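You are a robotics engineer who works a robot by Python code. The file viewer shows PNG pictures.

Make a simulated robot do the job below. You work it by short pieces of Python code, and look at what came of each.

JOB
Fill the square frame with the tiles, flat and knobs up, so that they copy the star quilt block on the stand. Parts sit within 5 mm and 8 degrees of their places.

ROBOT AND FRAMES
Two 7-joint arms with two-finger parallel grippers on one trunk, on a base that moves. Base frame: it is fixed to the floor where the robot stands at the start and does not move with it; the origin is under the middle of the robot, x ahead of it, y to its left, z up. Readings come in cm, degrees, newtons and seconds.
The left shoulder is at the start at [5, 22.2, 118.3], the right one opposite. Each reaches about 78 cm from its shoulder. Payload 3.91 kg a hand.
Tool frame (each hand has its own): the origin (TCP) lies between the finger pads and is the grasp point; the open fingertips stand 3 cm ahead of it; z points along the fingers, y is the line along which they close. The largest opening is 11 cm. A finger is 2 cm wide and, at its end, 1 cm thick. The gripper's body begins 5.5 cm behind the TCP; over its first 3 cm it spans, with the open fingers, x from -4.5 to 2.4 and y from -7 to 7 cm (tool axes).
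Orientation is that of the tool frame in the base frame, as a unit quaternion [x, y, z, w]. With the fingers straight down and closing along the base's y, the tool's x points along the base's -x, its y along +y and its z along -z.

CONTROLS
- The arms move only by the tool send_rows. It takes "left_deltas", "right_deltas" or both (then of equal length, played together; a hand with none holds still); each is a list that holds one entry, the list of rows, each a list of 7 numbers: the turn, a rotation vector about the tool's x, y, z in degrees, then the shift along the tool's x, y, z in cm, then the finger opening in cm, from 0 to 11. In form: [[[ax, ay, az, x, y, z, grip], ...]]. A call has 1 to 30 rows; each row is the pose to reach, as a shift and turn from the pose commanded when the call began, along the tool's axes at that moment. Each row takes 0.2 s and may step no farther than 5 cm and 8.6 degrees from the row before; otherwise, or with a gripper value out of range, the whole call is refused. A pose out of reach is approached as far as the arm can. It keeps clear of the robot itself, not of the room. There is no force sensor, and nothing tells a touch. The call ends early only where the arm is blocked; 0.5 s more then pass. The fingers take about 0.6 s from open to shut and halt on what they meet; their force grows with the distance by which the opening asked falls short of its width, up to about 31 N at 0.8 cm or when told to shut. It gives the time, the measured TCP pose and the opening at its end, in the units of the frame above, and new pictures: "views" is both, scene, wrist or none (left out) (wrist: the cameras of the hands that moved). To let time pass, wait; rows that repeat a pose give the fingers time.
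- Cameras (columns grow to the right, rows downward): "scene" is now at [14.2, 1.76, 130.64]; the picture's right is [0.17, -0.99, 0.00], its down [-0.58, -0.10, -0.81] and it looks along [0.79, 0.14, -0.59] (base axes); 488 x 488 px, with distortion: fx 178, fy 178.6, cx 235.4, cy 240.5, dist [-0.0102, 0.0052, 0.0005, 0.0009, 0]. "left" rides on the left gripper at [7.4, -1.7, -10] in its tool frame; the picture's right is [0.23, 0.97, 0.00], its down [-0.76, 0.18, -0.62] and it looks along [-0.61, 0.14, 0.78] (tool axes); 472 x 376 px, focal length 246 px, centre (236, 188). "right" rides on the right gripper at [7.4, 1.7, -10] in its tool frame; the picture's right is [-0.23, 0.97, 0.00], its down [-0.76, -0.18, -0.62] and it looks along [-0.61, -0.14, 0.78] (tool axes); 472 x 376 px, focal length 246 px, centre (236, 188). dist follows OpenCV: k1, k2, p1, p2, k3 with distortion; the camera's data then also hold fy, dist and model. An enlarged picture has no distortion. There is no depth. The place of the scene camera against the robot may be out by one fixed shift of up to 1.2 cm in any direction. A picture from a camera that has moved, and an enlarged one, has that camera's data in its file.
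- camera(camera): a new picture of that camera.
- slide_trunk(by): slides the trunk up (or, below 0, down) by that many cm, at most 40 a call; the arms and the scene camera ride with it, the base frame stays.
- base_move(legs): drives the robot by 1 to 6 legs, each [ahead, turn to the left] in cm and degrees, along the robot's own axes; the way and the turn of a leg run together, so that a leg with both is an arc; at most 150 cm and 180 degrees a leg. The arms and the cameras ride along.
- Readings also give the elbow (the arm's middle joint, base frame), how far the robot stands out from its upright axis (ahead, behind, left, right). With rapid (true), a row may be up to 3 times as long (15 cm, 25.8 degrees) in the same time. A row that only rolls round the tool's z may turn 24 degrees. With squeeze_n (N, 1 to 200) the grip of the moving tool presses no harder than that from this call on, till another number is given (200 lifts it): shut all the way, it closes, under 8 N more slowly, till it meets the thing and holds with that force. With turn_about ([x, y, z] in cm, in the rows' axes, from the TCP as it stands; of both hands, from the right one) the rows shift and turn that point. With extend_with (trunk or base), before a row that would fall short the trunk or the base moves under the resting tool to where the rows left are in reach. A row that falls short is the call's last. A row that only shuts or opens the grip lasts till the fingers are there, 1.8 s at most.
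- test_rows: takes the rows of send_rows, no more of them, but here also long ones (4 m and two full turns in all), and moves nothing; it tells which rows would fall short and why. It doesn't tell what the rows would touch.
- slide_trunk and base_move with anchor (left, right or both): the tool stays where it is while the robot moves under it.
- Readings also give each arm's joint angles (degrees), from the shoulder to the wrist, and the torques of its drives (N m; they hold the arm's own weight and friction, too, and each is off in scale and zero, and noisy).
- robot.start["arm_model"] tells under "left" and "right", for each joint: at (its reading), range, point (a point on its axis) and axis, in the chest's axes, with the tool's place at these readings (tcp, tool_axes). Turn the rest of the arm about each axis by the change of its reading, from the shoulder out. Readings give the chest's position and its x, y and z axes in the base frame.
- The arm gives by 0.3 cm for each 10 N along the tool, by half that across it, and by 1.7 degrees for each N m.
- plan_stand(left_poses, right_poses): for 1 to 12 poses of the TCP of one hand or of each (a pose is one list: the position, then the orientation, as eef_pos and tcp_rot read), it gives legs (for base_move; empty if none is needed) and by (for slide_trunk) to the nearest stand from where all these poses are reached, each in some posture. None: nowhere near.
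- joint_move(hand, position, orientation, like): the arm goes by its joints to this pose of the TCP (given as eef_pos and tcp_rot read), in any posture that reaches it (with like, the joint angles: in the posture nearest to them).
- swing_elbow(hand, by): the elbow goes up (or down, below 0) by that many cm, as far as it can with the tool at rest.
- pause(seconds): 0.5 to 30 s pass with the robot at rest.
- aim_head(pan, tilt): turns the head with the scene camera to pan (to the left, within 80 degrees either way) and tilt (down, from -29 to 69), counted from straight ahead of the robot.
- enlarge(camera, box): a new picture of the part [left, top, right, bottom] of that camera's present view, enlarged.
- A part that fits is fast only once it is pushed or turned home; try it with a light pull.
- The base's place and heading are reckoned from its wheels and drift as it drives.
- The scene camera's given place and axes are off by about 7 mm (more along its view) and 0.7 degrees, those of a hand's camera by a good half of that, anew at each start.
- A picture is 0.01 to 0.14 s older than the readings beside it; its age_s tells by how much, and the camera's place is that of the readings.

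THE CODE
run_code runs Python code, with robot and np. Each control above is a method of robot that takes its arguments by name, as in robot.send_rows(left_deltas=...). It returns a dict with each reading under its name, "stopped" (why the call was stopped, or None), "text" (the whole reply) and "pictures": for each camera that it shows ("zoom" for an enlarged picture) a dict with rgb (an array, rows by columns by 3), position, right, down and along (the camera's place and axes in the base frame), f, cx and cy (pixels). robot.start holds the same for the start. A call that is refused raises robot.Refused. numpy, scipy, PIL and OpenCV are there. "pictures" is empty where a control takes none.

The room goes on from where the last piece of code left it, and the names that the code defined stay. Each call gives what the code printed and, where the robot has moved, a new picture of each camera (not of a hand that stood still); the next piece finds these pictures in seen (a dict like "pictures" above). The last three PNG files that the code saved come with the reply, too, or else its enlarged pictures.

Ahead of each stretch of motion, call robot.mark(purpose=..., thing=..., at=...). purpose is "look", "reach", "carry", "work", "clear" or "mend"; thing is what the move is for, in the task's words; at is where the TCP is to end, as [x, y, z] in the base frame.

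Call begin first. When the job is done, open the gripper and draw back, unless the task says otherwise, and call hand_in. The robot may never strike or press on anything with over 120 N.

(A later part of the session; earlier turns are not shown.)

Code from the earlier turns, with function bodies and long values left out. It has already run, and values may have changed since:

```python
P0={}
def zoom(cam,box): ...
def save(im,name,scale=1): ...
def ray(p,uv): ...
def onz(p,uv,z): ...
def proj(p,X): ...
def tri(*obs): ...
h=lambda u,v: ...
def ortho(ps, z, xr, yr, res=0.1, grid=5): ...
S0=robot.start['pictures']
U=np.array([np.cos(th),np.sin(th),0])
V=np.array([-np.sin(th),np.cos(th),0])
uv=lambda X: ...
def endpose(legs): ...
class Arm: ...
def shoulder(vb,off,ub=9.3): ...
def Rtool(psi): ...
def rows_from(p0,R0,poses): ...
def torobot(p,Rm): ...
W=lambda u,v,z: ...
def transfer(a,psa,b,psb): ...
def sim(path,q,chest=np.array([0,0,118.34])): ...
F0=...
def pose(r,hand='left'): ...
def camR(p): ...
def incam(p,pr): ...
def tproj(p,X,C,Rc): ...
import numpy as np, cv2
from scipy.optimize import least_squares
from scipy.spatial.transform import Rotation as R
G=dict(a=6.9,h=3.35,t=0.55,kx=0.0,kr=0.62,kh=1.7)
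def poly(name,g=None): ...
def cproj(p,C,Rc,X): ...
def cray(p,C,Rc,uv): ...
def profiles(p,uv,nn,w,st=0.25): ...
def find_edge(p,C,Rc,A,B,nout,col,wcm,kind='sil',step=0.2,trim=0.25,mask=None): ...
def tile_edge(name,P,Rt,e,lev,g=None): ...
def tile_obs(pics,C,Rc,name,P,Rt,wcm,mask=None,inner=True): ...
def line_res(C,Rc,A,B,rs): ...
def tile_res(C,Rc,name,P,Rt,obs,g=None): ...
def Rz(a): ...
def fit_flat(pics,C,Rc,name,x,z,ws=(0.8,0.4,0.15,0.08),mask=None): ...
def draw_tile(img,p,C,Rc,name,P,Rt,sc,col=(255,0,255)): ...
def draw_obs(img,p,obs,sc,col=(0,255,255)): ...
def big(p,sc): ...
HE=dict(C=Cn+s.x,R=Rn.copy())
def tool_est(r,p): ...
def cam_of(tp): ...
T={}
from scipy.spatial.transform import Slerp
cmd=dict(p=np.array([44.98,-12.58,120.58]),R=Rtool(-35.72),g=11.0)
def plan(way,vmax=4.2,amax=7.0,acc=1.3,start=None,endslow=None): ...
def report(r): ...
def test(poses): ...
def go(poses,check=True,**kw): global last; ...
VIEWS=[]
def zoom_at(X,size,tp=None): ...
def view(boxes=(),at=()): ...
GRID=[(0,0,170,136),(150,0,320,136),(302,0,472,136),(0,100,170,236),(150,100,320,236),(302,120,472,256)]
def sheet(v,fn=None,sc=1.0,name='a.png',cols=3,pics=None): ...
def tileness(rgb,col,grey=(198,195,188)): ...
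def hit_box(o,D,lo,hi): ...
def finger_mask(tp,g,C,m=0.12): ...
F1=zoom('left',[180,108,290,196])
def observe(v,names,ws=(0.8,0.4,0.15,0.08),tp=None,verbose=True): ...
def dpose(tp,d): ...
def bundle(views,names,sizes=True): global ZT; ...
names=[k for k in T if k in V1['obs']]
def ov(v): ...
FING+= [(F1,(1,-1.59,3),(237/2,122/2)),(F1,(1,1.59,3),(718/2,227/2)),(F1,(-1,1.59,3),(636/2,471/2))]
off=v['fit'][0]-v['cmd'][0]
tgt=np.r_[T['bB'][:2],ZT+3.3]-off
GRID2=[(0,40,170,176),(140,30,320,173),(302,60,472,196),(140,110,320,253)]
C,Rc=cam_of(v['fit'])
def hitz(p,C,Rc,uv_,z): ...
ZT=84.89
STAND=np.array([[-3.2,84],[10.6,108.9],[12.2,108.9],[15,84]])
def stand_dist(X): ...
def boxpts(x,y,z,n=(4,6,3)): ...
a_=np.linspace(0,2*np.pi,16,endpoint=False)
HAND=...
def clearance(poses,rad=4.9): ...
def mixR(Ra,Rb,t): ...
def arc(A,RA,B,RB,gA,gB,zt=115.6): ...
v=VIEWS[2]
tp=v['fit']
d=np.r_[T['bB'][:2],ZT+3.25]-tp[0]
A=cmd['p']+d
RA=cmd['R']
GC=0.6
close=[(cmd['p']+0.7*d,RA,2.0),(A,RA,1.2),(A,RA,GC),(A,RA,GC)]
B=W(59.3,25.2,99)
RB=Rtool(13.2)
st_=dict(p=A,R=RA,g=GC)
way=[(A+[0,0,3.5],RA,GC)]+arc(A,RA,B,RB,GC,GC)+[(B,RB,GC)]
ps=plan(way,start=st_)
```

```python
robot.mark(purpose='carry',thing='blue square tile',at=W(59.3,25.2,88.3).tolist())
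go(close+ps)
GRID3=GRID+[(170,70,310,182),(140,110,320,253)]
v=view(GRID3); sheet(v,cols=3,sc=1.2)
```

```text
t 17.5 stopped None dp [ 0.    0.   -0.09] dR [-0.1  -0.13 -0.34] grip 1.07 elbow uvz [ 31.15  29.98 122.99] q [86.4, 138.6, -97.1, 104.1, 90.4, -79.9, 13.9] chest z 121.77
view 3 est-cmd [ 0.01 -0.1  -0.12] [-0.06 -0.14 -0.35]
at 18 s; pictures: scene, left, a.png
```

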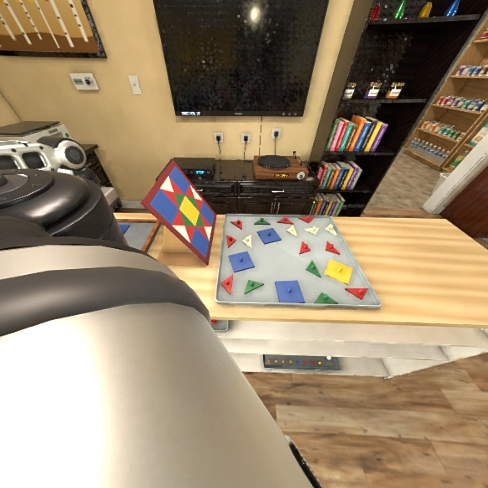

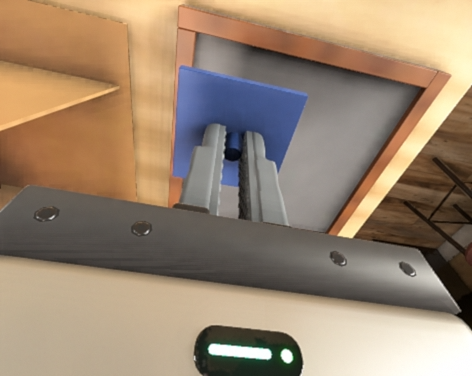

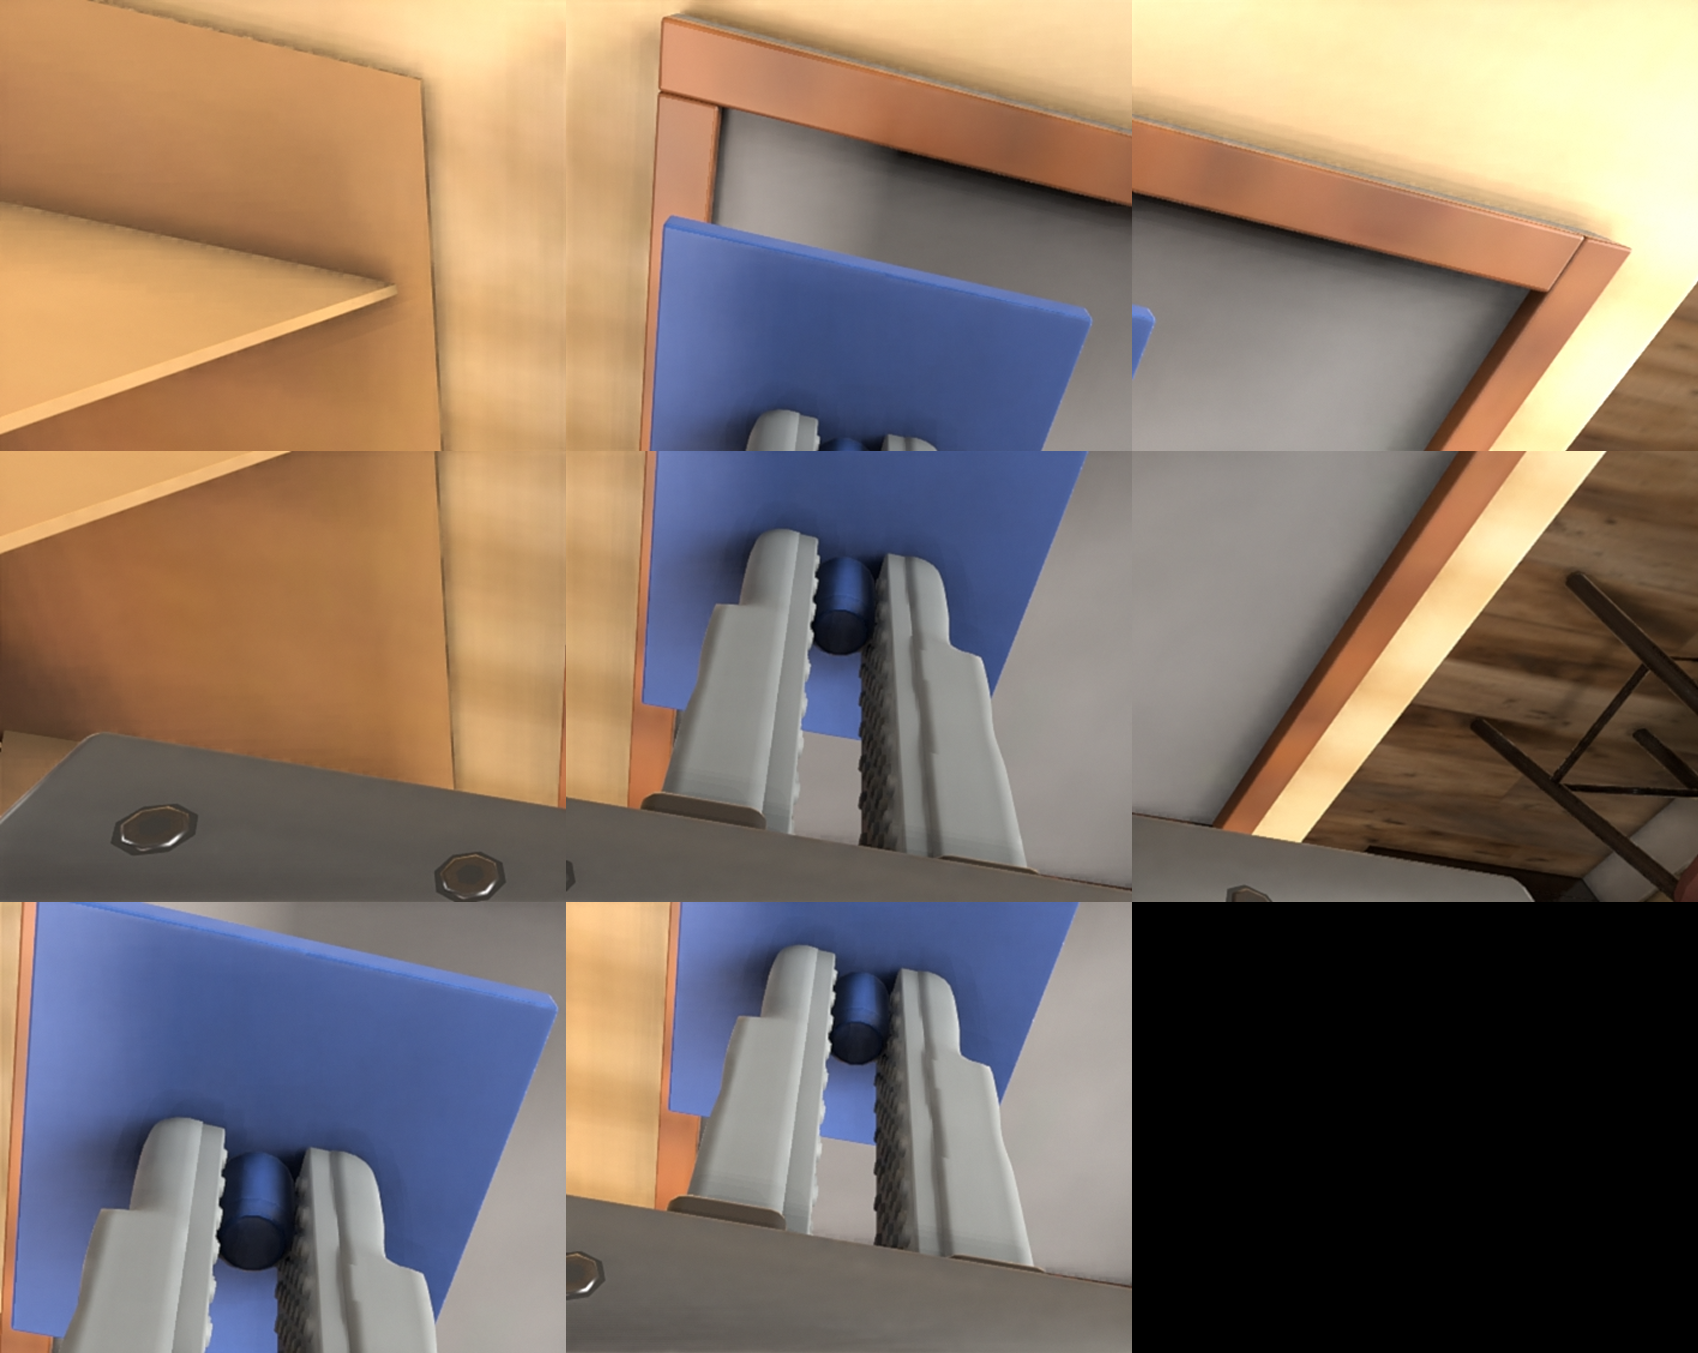

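```python
src3=r'''
def frame_line(F,side,typ):
    Rf=Rz(F['yaw']+90*side); off=F['S']+(F['w'] if typ[0]=='o' else 0); z=F['z']-(F['hr'] if typ[1]=='b' else 0)
    c=np.array([F['x'],F['y'],z]); L=F['S']
    return c+Rf@np.array([off,-L,0]),c+Rf@np.array([off,L,0]),Rf[:,0]
def frame_obs(pics,C,Rc,F,wcm,mask=None,inner=True,outer=True,skip_ib=False):
    obs=[]
    for side in range(4):
        A,B,n=frame_line(F,side,'it'); v=C-A; fac=-(n@v)/v[2]
        jobs=[('ib' if fac>0 else 'it',-n,'sil',wcm)]
        if inner and fac*F['hr']>0.12 and wcm<0.2: jobs.append(('it',-n,'in',min(wcm,0.4*fac*F['hr'])))
        A,B,n=frame_line(F,side,'ot'); v=C-A; fac=(n@v)/v[2]
        if outer and wcm<0.2:
            if fac<0: jobs.append(('ot',n,'any',wcm))
            elif fac*F['hr']>0.1: jobs+=[('ob',n,'sil',min(wcm,0.45*fac*F['hr'])),('ot',n,'in',min(wcm,0.4*fac*F['hr']))]
        for typ,no,kind,w in jobs:
            A,B,_=frame_line(F,side,typ); mk=(lambda X:mask(X)) if mask else None
            rs=[]
            for a,b in ((0,1/3),(1/3,2/3),(2/3,1)):
                rs+=[find_edge(p,C,Rc,A+(B-A)*a,A+(B-A)*b,no,'o',w,kind,step=0.3,trim=0.2,mask=mk) for p in pics]
            rs=np.vstack(rs)
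            if len(rs)>=4: obs.append((side,typ,rs))
    return obs
def frame_res(C,Rc,F,obs):
    if not obs: return np.zeros(0)
    return np.concatenate([line_res(C,Rc,*frame_line(F,s,t)[:2],rs) for s,t,rs in obs])
def draw_frame(img,p,C,Rc,F,sc,col=(0,255,0)):
    for s in range(4):
        for t in ('it','ib','ot'):
            A,B,_=frame_line(F,s,t); X=A+np.linspace(0,1,20)[:,None]*(B-A); X=X[((X-C)@Rc)[:,2]>3]
            if len(X)>1: cv2.polylines(img,[np.round(((cproj(p,C,Rc,X)+0.5)*sc-0.5)*16).astype(np.int32)],False,col,1,cv2.LINE_AA,4)
def tile_mask(name,P,Rt,C,m=0.1,knob=True,plate=True):
    q=poly(name); ns=[];ds=[]
    for e in range(len(q)):
        d=q[(e+1)%len(q)]-q[e]; n=np.array([d[1],-d[0]])/np.linalg.norm(d); ns.append(n); ds.append(n@q[e])
    ns=np.array(ns);ds=np.array(ds); o=Rt.T@(C-P)
    def f(X):
        Xl=(X-P)@Rt; D=Xl-o; out=np.zeros(len(X),bool)
        if plate:
            for z in (0,-G['t']/2,-G['t']):
                t=(z-o[2])/D[:,2]; h=o[:2]+t[:,None]*D[:,:2]
                out|=((h@ns.T-ds)<m).all(1)&(t<1-0.003)
        if knob:
            for z in (0.3,0.7,1.1,1.5):
                t=(z-o[2])/D[:,2]; h=o[:2]+t[:,None]*D[:,:2]; out|=np.linalg.norm(h,axis=1)<G['kr']+0.1
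        return out
    return f
def ormask(*ms): return lambda X:np.any([m(X) for m in ms],0)
def fit_held(pics,name,H0,g,HE,ws=(0.4,0.2,0.1,0.06),sz=0.08,st=1.5):
    """H0=(P,R) of the tile in the tool frame"""
    C,Rc=HE['C'],HE['R']; mk=finger_mask((np.zeros(3),np.eye(3)),g,C); x=np.zeros(6)
    un=lambda x:(H0[0]+H0[1]@x[:3],H0[1]@R.from_rotvec(np.radians(x[3:])).as_matrix())
    for i,w in enumerate(ws):
        obs=tile_obs(pics,C,Rc,name,*un(x),w,mk)
        k=0.3 if w>0.15 else 1
        def f(y):
            r=tile_res(C,Rc,name,*un(y),obs)/max(w/5,0.012)
            return np.r_[0.3*np.sign(r)*np.sqrt(np.log1p(r*r)),y/[0.4,0.4,sz*k,st*k,st*k,10]]
        s=least_squares(f,x,x_scale=[1,1,1,10,10,10]); x=s.x
    res=tile_res(C,Rc,name,*un(x),obs)
    return un(x),x,np.sqrt(np.diag(np.linalg.inv(s.jac.T@s.jac))),obs,res
'''
open('vis.py','a').write(src3); exec(src3)
v=VIEWS[3]; C,Rc=cam_of(v['tool'])
for z in (85.0,85.5,86):
    c1=hitz(v['z'][1],C,Rc,((718-566)/1.2,107/1.2),z);c2=hitz(v['z'][2],C,Rc,((1549-1132)/1.2,291/1.2),z)
    c3=hitz(v['z'][1],C,Rc,((664-566)/1.2,20/1.2),z);c4=hitz(v['z'][2],C,Rc,((1631-1132)/1.2,249/1.2),z)
    print(z,uv(c1),uv(c2),np.linalg.norm(c1-c2).round(2),np.linalg.norm(c3-c4).round(2))
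z=85.5;c1=hitz(v['z'][1],C,Rc,((718-566)/1.2,107/1.2),z);c2=hitz(v['z'][2],C,Rc,((1549-1132)/1.2,291/1.2),z)
d=c2-c1;S=np.linalg.norm(d)/2;yaw=np.degrees(np.arctan2(d[1],d[0]))-90;c=(c1+c2)/2+Rz(yaw)[:,0]*S
FR=dict(x=c[0],y=c[1],yaw=yaw,z=z,S=S,w=1.5,hr=0.6); print(FR)
H0=(np.array([0,0,3.25]),Rtool(-4.7).T@Rz(T['bB'][2]))
HELD,x,sd,hobs,res=fit_held(v['z'],'bB',H0,1.07,HE); print(x.round(3),sd.round(3),len(res),np.median(np.abs(res)))
v['held']=('bB',HELD); v['hobs']=hobs
def vmask(v,tp):
    C,_=cam_of(tp); ms=[finger_mask(tp,v['r']['left_gripper_width'],C)]
    if 'held' in v: k,(P,Rt)=v['held']; ms.append(tile_mask(k,tp[0]+tp[1]@P,tp[1]@Rt,C))
    return ormask(*ms)
for w in (0.4,0.18,0.1,0.07):
    fobs=frame_obs(v['z'],C,Rc,FR,w,vmask(v,v['tool'])); ks=['x','y','yaw','S','w','hr']; x0=np.array([FR[k] for k in ks])
    s=least_squares(lambda x:np.r_[frame_res(C,Rc,dict(FR,**dict(zip(ks,x))),fobs),0.05*(x-x0)],x0,loss='cauchy',f_scale=0.02); FR.update(zip(ks,s.x))
print(FR); print([(s_,t,len(r_),np.median(line_res(C,Rc,*frame_line(FR,s_,t)[:2],r_)).round(3)) for s_,t,r_ in fobs]); v['fobs']=fobs
def ovf(v):
    tp=v.get('fit') or v['tool']; C,Rc=cam_of(tp)
    def fn(im,p,sc):
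        draw_frame(im,p,C,Rc,FR,sc); draw_obs(im,p,v['fobs'],sc,(255,255,0))
        if 'held' in v:
            k,(P,Rt)=v['held']; draw_tile(im,p,C,Rc,k,tp[0]+tp[1]@P,tp[1]@Rt,sc); draw_obs(im,p,v['hobs'],sc)
    return fn
sheet(v,ovf(v),1.6,cols=2,pics=[v['z'][i] for i in (1,2,4,5)])
```

```text
85.0 [55.73 20.99 85.  ] [55.36 42.67 85.  ] 21.68 24.54
85.5 [55.65 21.04 85.5 ] [55.3  42.27 85.5 ] 21.23 24.03
86 [55.58 21.1  86.  ] [55.23 41.88 86.  ] 20.78 23.52
{'x': np.float64(57.07446551573368), 'y': np.float64(46.08632752164169), 'yaw': np.float64(14.153837502832317), 'z': 85.5, 'S': np.float64(10.61590210708031), 'w': 1.5, 'hr': 0.6}
[ 0.003 -0.032 -0.073 -0.08  -0.335  1.077] [0.007 0.008 0.014 0.327 0.511 0.117] 291 0.0036869715955269917
{'x': np.float64(57.10909739095315), 'y': np.float64(46.02407812247743), 'yaw': np.float64(13.92965507408433), 'z': 85.5, 'S': np.float64(10.63344039021999), 'w': np.float64(1.4427285881306975), 'hr': np.float64(0.703791507634608)}
[(1, 'ib', 65, np.float64(0.001)), (1, 'it', 63, np.float64(-0.001)), (1, 'ot', 63, np.float64(-0.001)), (2, 'it', 63, np.float64(-0.0)), (3, 'ib', 8, np.float64(-0.035)), (3, 'ot', 127, np.float64(0.001))]
at 18 s; pictures: a.png
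```

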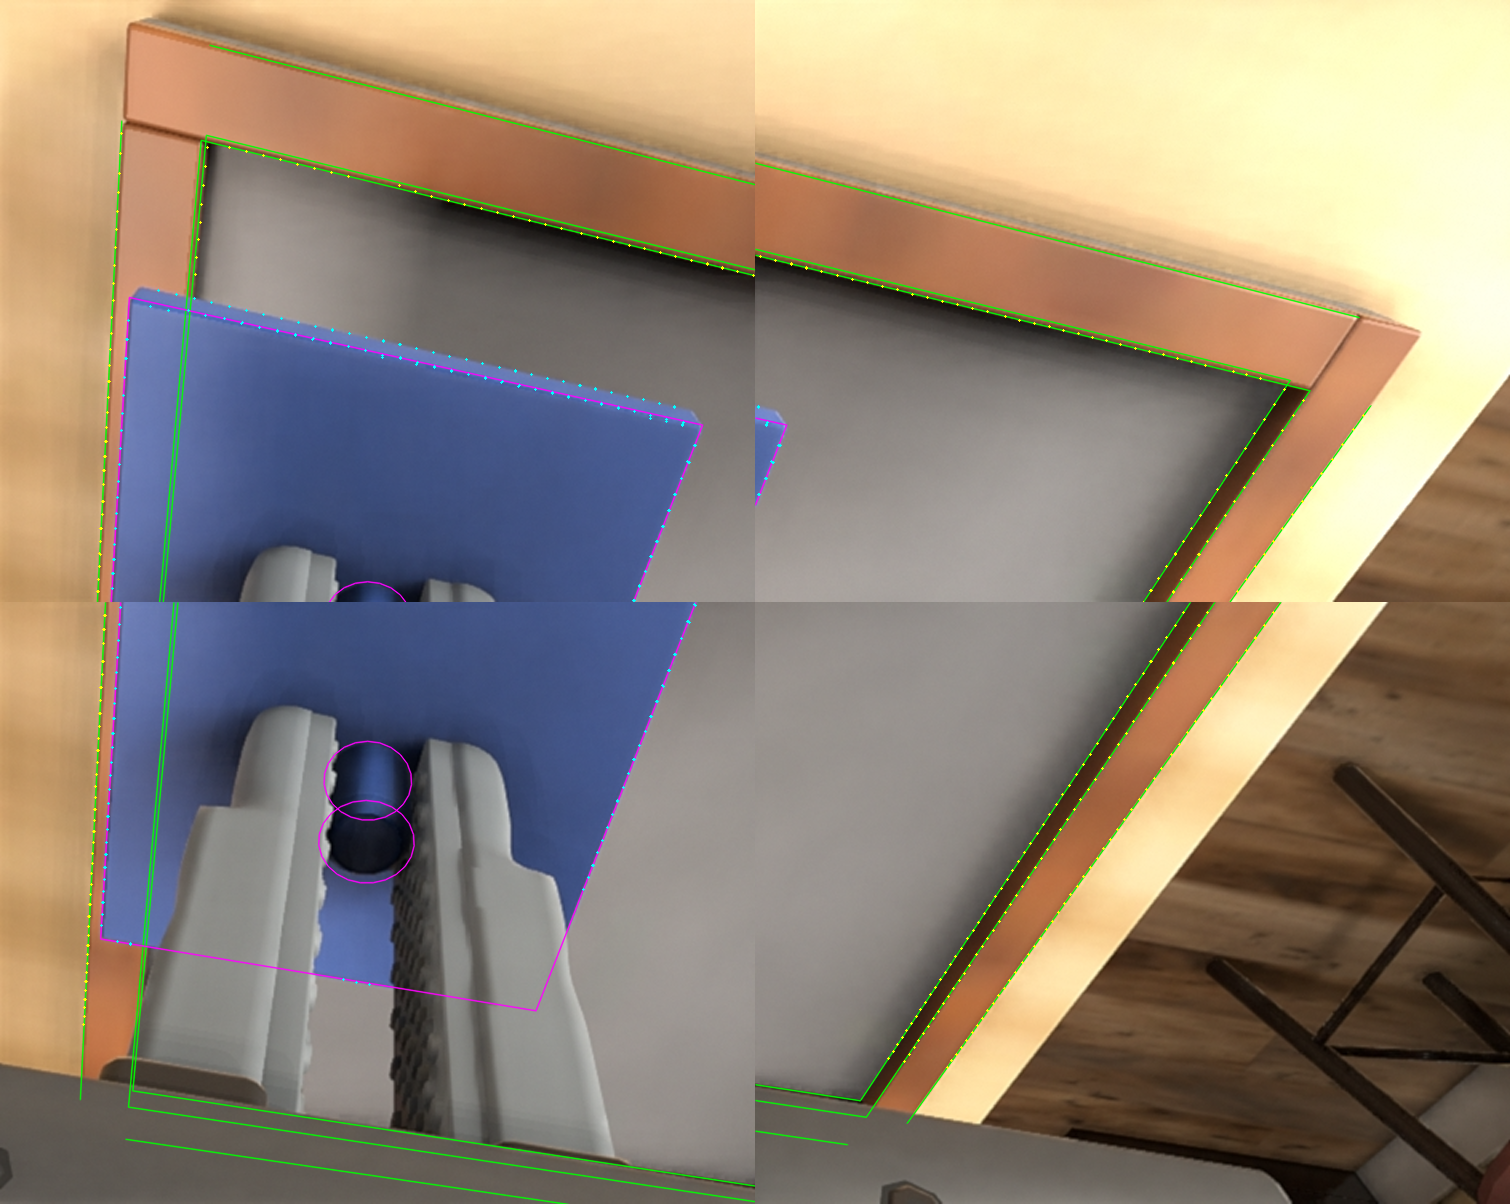

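```python
def slot(kind,i,j,sub=None,F=None):
    """i: far(+1)/near(-1), j: left(+1)/right(-1). sub: apex direction in the frame's axes (deg). Returns knob xy and yaw."""
    F=F or FR; gap=(2*F['S']-3*G['a'])/4; pitch=G['a']+gap; loc=np.array([i*pitch,j*pitch,0.]); yaw=F['yaw']
    if sub is not None:
        d=pitch/2*(2-np.sqrt(2))   # incentre of the quarter, from the cell's middle
        loc=loc-d*Rz(sub)[:,0]; yaw+=sub
    return np.r_[(np.array([F['x'],F['y'],0])+Rz(F['yaw'])@loc)[:2],yaw]
def tool_for(held,sl,ztop,sym=360,near=None):
    P,Rt=held; best=None
    for k in range(360//sym):
        Rm=Rz(sl[2]+sym*k)@Rt.T; d=R.from_matrix(Rm@(near if near is not None else cmd['R']).T).magnitude()
        if best is None or d<best[0]: best=(d,Rm)
    Rm=best[1]; return np.r_[sl[:2],ztop]-Rm@P,Rm
sl=slot('b',-1,-1); p_,R_=tool_for(HELD,sl,FR['z']+1.7,90); print(sl,p_,np.degrees(R.from_matrix(R_@cmd['R'].T).as_rotvec()))
robot.mark(purpose='carry',thing='blue square tile',at=[p_[0],p_[1],88.6])
go(plan([(p_,R_,GC)],endslow=0.6))
v=view(GRID3); v['held']=('bB',HELD); sheet(v,cols=3,sc=1.2)
```

```text
[51.96961635 37.49428438 13.92965507] [52.00062029 37.48408676 90.52325341] [ 0.3440393   0.00066552 -0.35016097]
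t 19.7 stopped None dp [ 0.07 -0.03  0.05] dR [-0.02  0.15  0.01] grip 1.07 elbow uvz [ 32.84  29.88 120.4 ] q [91.5, 134.8, -113.5, 100.8, 84.0, -68.3, 16.1] chest z 121.72
view 4 est-cmd [ 0.11 -0.04  0.01] [-0.    0.12 -0.02]
at 20 s; pictures: scene, left, a.png
```

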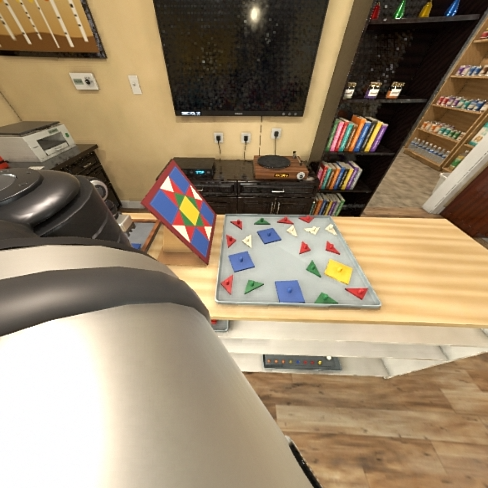

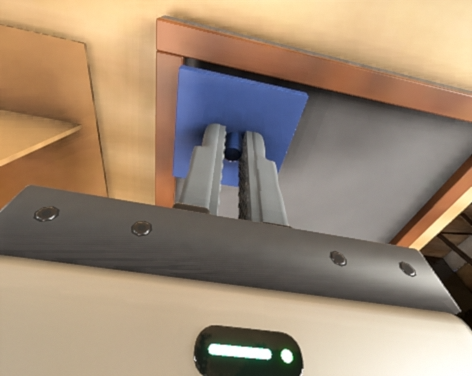

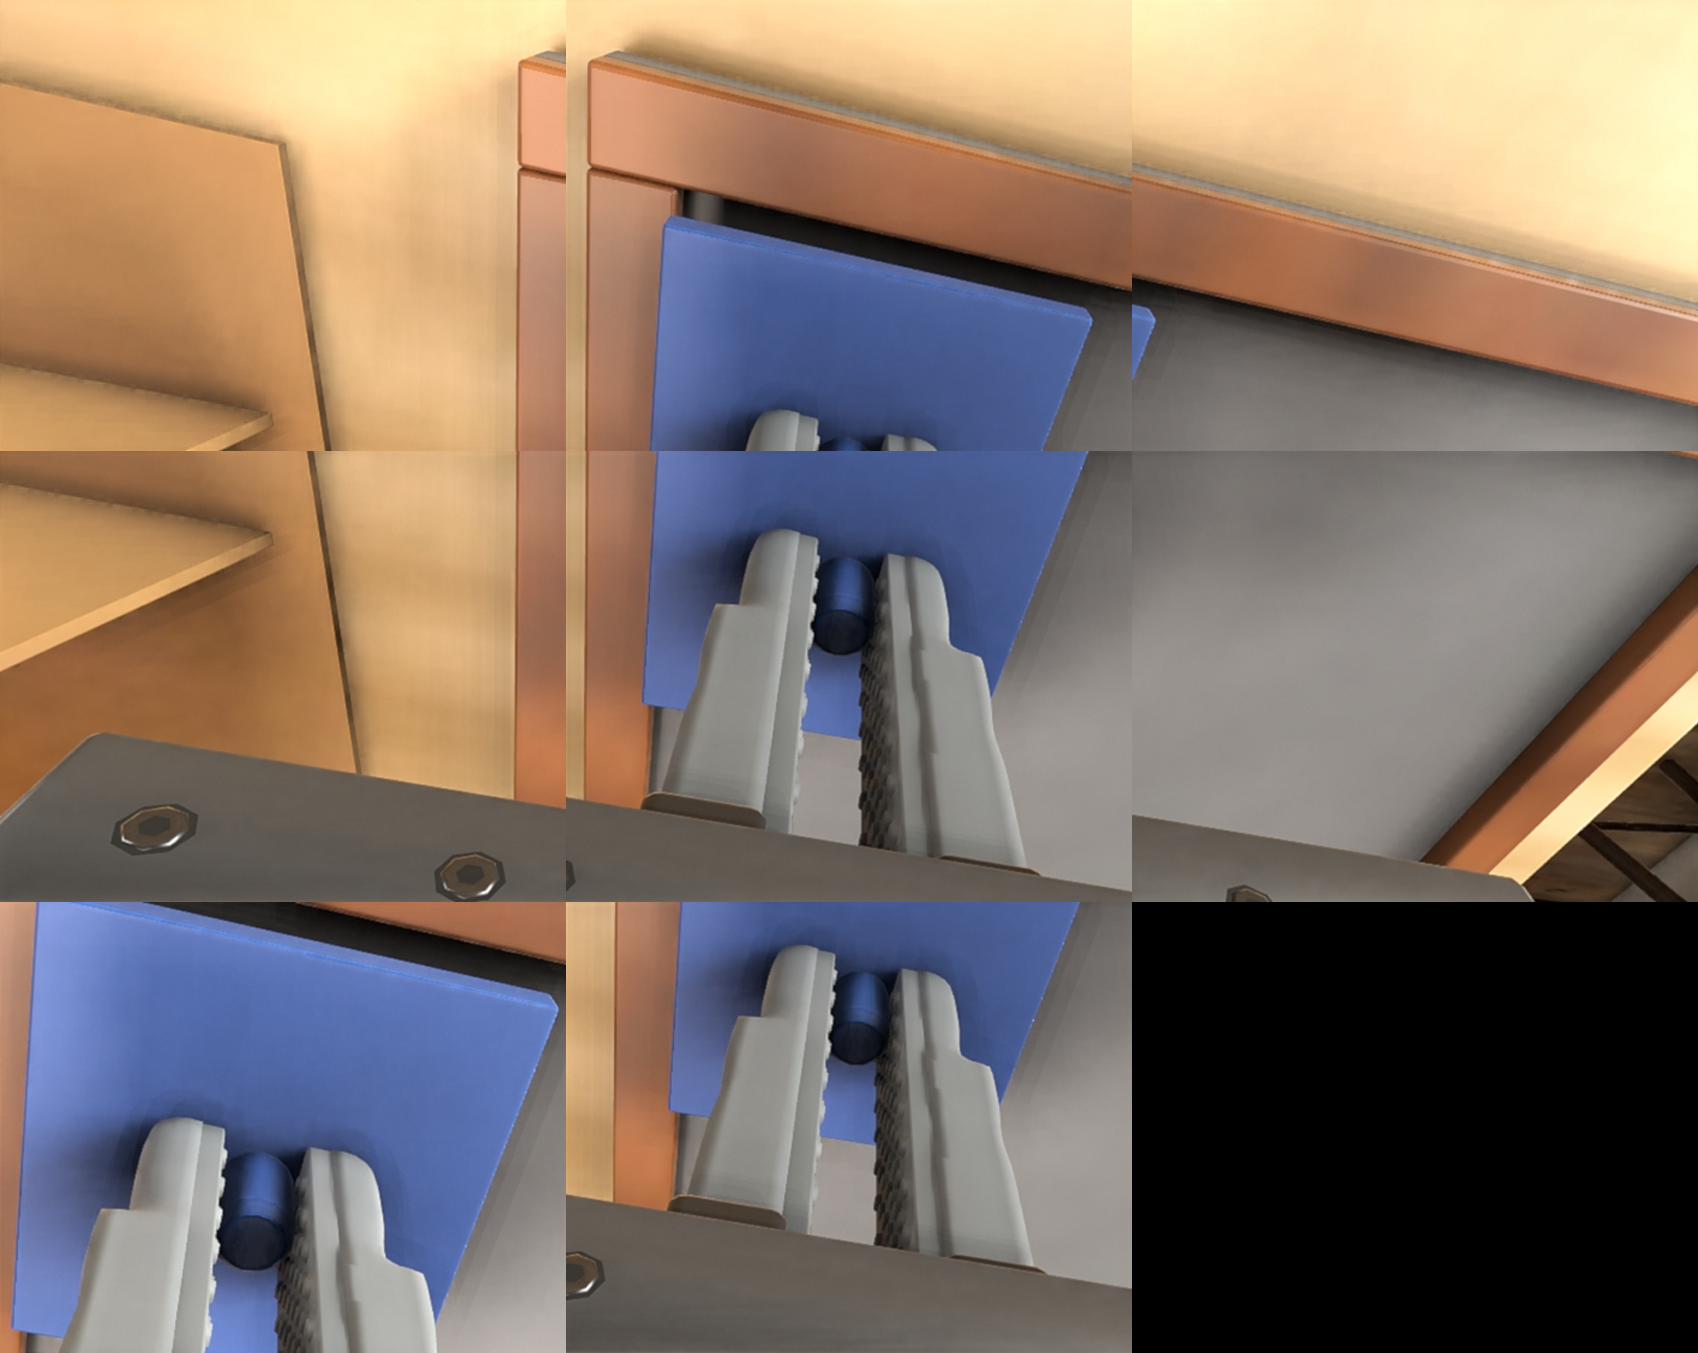

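```python
PL={}   # placed tiles: name -> x,y,yaw
def ztile(F): return F['z']-F['hr']+G['t']
def rob(r_,sc=0.015,k=0.3):
    r_=r_/sc; return k*np.sign(r_)*np.sqrt(np.log1p(r_*r_))
def view_res(v,tp,F,PLx,he=None):
    he=he or HE; C=tp[0]+tp[1]@he['C']; Rc=tp[1]@he['R']; out=[frame_res(C,Rc,F,v.get('fobs',[]))]
    for k,o in v.get('pobs',{}).items():
        if k in PLx: out.append(tile_res(C,Rc,k,np.r_[PLx[k][:2],ztile(F)],Rz(PLx[k][2]),o))
    for k,o in v.get('obs',{}).items():
        out.append(tile_res(C,Rc,k,np.r_[T[k][:2],ZT],Rz(T[k][2]),o))
    return np.concatenate(out)
SIG=np.array([.06,.06,.06,.1,.1,.1])
def fobserve(v,w,tp=None):
    tp=tp or v.get('fit') or v['tool']; C,Rc=cam_of(tp); zt=ztile(FR); base=vmask(v,tp); here=v.get('placed',[])
    tm={k:(np.r_[PL[k][:2],zt],Rz(PL[k][2])) for k in here}
    kn=[tile_mask(k,*tm[k],C,plate=False) for k in here]
    pl={k:tile_mask(k,*tm[k],C,m=0.03,knob=False) for k in here}
    v['fobs']=frame_obs(v['z'],C,Rc,FR,w,ormask(base,*kn,*pl.values()))
    def rail(X):
        t=(FR['z']-C[2])/(X[:,2]-C[2]); hh=(C+t[:,None]*(X-C)-[FR['x'],FR['y'],0])@Rz(FR['yaw'])
        return (np.abs(hh[:,:2]).max(1)>FR['S']-0.04)
    v['pobs']={}
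    for k in here:
        o=ptile_obs(v['z'],C,Rc,k,*tm[k],w,ormask(base,rail,*kn,*[m for j,m in pl.items() if j!=k]))
        if o: v['pobs'][k]=o
def ptile_obs(pics,C,Rc,name,P,Rt,wcm,mask): return tile_obs(pics,C,Rc,name,P,Rt,wcm,mask)
def fbundle(views,ks=('x','y','yaw','z','S','w','hr'),names=(),verbose=True):
    nk=len(ks);nv=len(views); x0=np.r_[[FR[k] for k in ks],np.zeros(6*nv),np.concatenate([PL[k] for k in names]) if len(names) else []]
    def un(x): return dict(FR,**dict(zip(ks,x[:nk]))),x[nk:nk+6*nv].reshape(-1,6),dict(PL,**dict(zip(names,x[nk+6*nv:].reshape(-1,3))))
    def f(x):
        F,dv,P_=un(x); out=[(x-x0)[:nk]*0.5,((x-x0)[nk+6*nv:].reshape(-1,3)/[.15,.15,1.5]).ravel()]
        for v,d in zip(views,dv): out+=[d/v.get('sig',SIG),rob(view_res(v,dpose(v['tool'],d),F,P_))]
        return np.concatenate(out)
    xs=x0.copy()
    for i,v in enumerate(views):
        if 'dv' in v: xs[nk+6*i:nk+6*i+6]=v['dv']
    s=least_squares(f,xs,x_scale='jac'); F,dv,P_=un(s.x); sd=np.sqrt(np.diag(np.linalg.pinv(s.jac.T@s.jac)))
    FR.update(F); PL.update(P_)
    for v,d in zip(views,dv): v['fit']=dpose(v['tool'],d); v['dv']=d
    if verbose: print({k:(round(float(FR[k]),3),round(float(e),3)) for k,e in zip(ks,sd)}); print(dv.round(2))
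    return s,sd
for w in (0.3,0.15,0.08):
    for v in VIEWS[3:5]: fobserve(v,w)
    fbundle(VIEWS[3:5],verbose=w<0.1)
# start view, pinned by the tray tiles
Vs=dict(z=[P0['l1'],P0['l2'],F0['a'],F0['b']],tool=tool_est(robot.start,S0['left']),r={'left_gripper_width':11},obs={},sig=np.array([.5,.5,.06,.1,.1,.5]))
observe(Vs,['bA','bC','rA','gC'],ws=(0.8,0.4,0.15,0.1))
for w in (0.5,0.3,0.15,0.1):
    fobserve(Vs,w); fbundle(VIEWS[3:5]+[Vs],verbose=w<0.11)
print([(s_,t,len(r_)) for s_,t,r_ in Vs['fobs']])
v=VIEWS[4]; v['hobs']=[]
sheet(v,ovf(v),1.6,cols=2,pics=[v['z'][i] for i in (1,2,4,5)])
```

```text
{'x': (56.949, 0.134), 'y': (45.907, 0.132), 'yaw': (13.894, 0.078), 'z': (86.007, 0.216), 'S': (10.501, 0.116), 'w': (1.41, 0.02), 'hr': (0.951, 0.036)}
[[ 0.03  0.   -0.   -0.01  0.04 -0.02]
 [-0.03 -0.    0.   -0.    0.04  0.02]]
bA [ 52.95 -16.33 -72.42] [-0.1  -0.55 -0.92] 82 0.012
bC [ 60.13  -0.53 -57.97] [ 0.05 -0.71 -0.87] 48 0.003
rA [50.74  1.49 99.49] [ 0.07 -0.53 -1.17] 75 0.015
gC [ 62.94 -23.06 111.25] [-0.26 -0.69 -0.37] 27 0.008
{'x': (57.092, 0.048), 'y': (46.044, 0.06), 'yaw': (13.923, 0.053), 'z': (85.765, 0.056), 'S': (10.631, 0.025), 'w': (1.431, 0.008), 'hr': (0.943, 0.022)}
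[[ 0.03 -0.    0.05  0.02  0.04  0.01]
 [-0.03 -0.   -0.03 -0.03  0.03  0.03]
 [-0.22  0.33  0.01 -0.05  0.06  0.73]]
[(1, 'ib', 17), (1, 'ot', 4), (2, 'it', 37), (2, 'ob', 45), (2, 'ot', 43), (3, 'it', 45), (3, 'ot', 35)]
at 20 s; pictures: a.png
```

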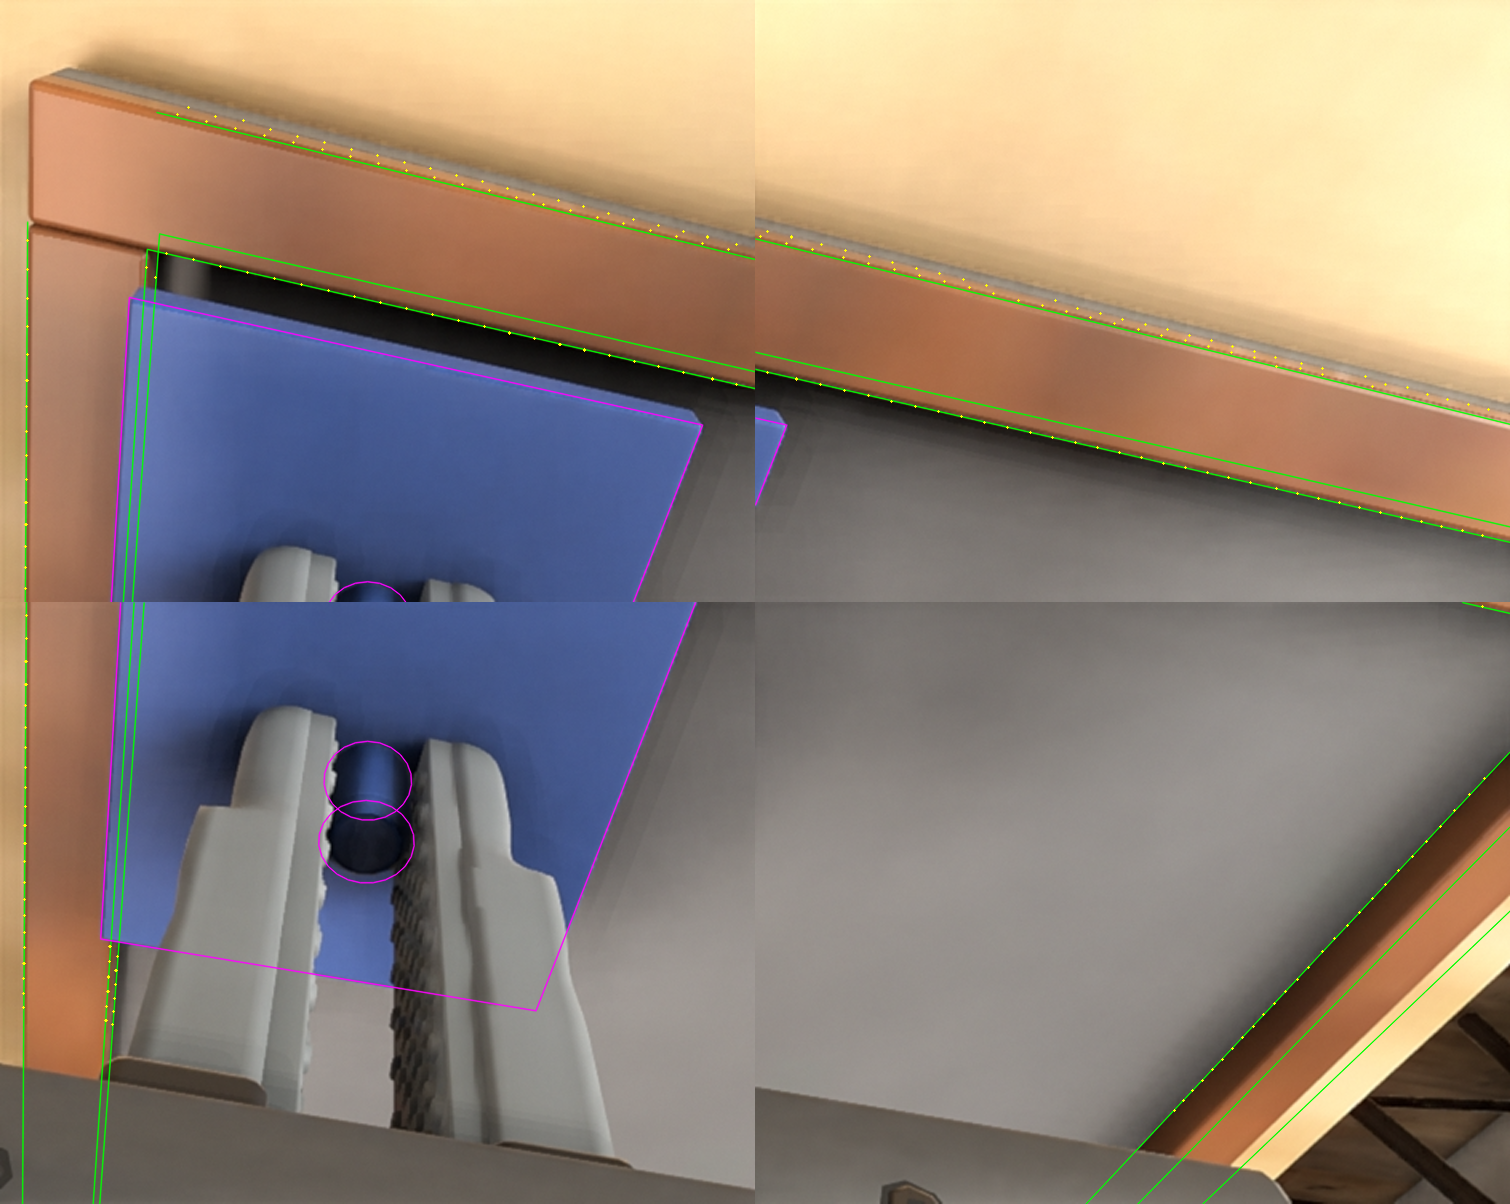

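```python
v=VIEWS[4]
ex=[zoom('left',b) for b in ([145,10,225,74],[392,170,472,234],[150,160,230,224],[280,50,360,114])]
v['z']+=ex
FR.update(hr=0.7,w=1.5,z=85.6,S=10.6)
for vv in VIEWS[3:5]+[Vs]: vv.pop('dv',None)
for w in (0.4,0.19,0.19):
    for vv in VIEWS[3:5]+[Vs]: fobserve(vv,w)
    fbundle(VIEWS[3:5]+[Vs],ks=('x','y','yaw','z','S'),verbose=False)
for w in (0.19,0.1):
    for vv in VIEWS[3:5]+[Vs]: fobserve(vv,w)
    fbundle(VIEWS[3:5]+[Vs])
for vv in VIEWS[3:5]+[Vs]:
    C,Rc=cam_of(vv['fit']); print([(s_,t,len(r_),float(np.median(line_res(C,Rc,*frame_line(FR,s_,t)[:2],r_)).round(3))) for s_,t,r_ in vv['fobs']])
sheet(v,None,1.6,cols=2,pics=ex,name='b.png')
sheet(v,ovf(v),1.6,cols=2,pics=ex)
```

```text
{'x': (57.035, 0.047), 'y': (45.928, 0.059), 'yaw': (13.92, 0.055), 'z': (85.742, 0.055), 'S': (10.54, 0.023), 'w': (1.421, 0.008), 'hr': (0.704, 0.01)}
[[ 0.04  0.01  0.02 -0.    0.04 -0.  ]
 [-0.04  0.   -0.01 -0.    0.02  0.01]
 [-0.22  0.32  0.01 -0.05  0.06  0.75]]
{'x': (57.034, 0.047), 'y': (45.928, 0.059), 'yaw': (13.917, 0.055), 'z': (85.742, 0.055), 'S': (10.539, 0.023), 'w': (1.421, 0.008), 'hr': (0.704, 0.01)}
[[ 0.04  0.01  0.02 -0.    0.05 -0.  ]
 [-0.04  0.   -0.01  0.    0.02  0.  ]
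 [-0.22  0.32  0.01 -0.05  0.06  0.76]]
[(1, 'ib', 65, 0.0), (1, 'it', 62, -0.004), (1, 'ot', 62, 0.001), (2, 'it', 64, 0.0), (3, 'ib', 8, -0.04), (3, 'ot', 123, 0.001)]
[(1, 'ib', 51, -0.009), (1, 'it', 45, 0.004), (1, 'ot', 35, 0.003), (2, 'it', 89, -0.001), (3, 'ib', 18, -0.029), (3, 'ot', 110, 0.001)]
[(1, 'ib', 17, 0.006), (1, 'it', 18, 0.004), (1, 'ot', 23, -0.003), (2, 'it', 36, 0.01), (2, 'ob', 48, -0.012), (2, 'ot', 43, 0.026), (3, 'it', 45, 0.011), (3, 'ot', 35, -0.004)]
at 20 s; pictures: b.png, a.png
```

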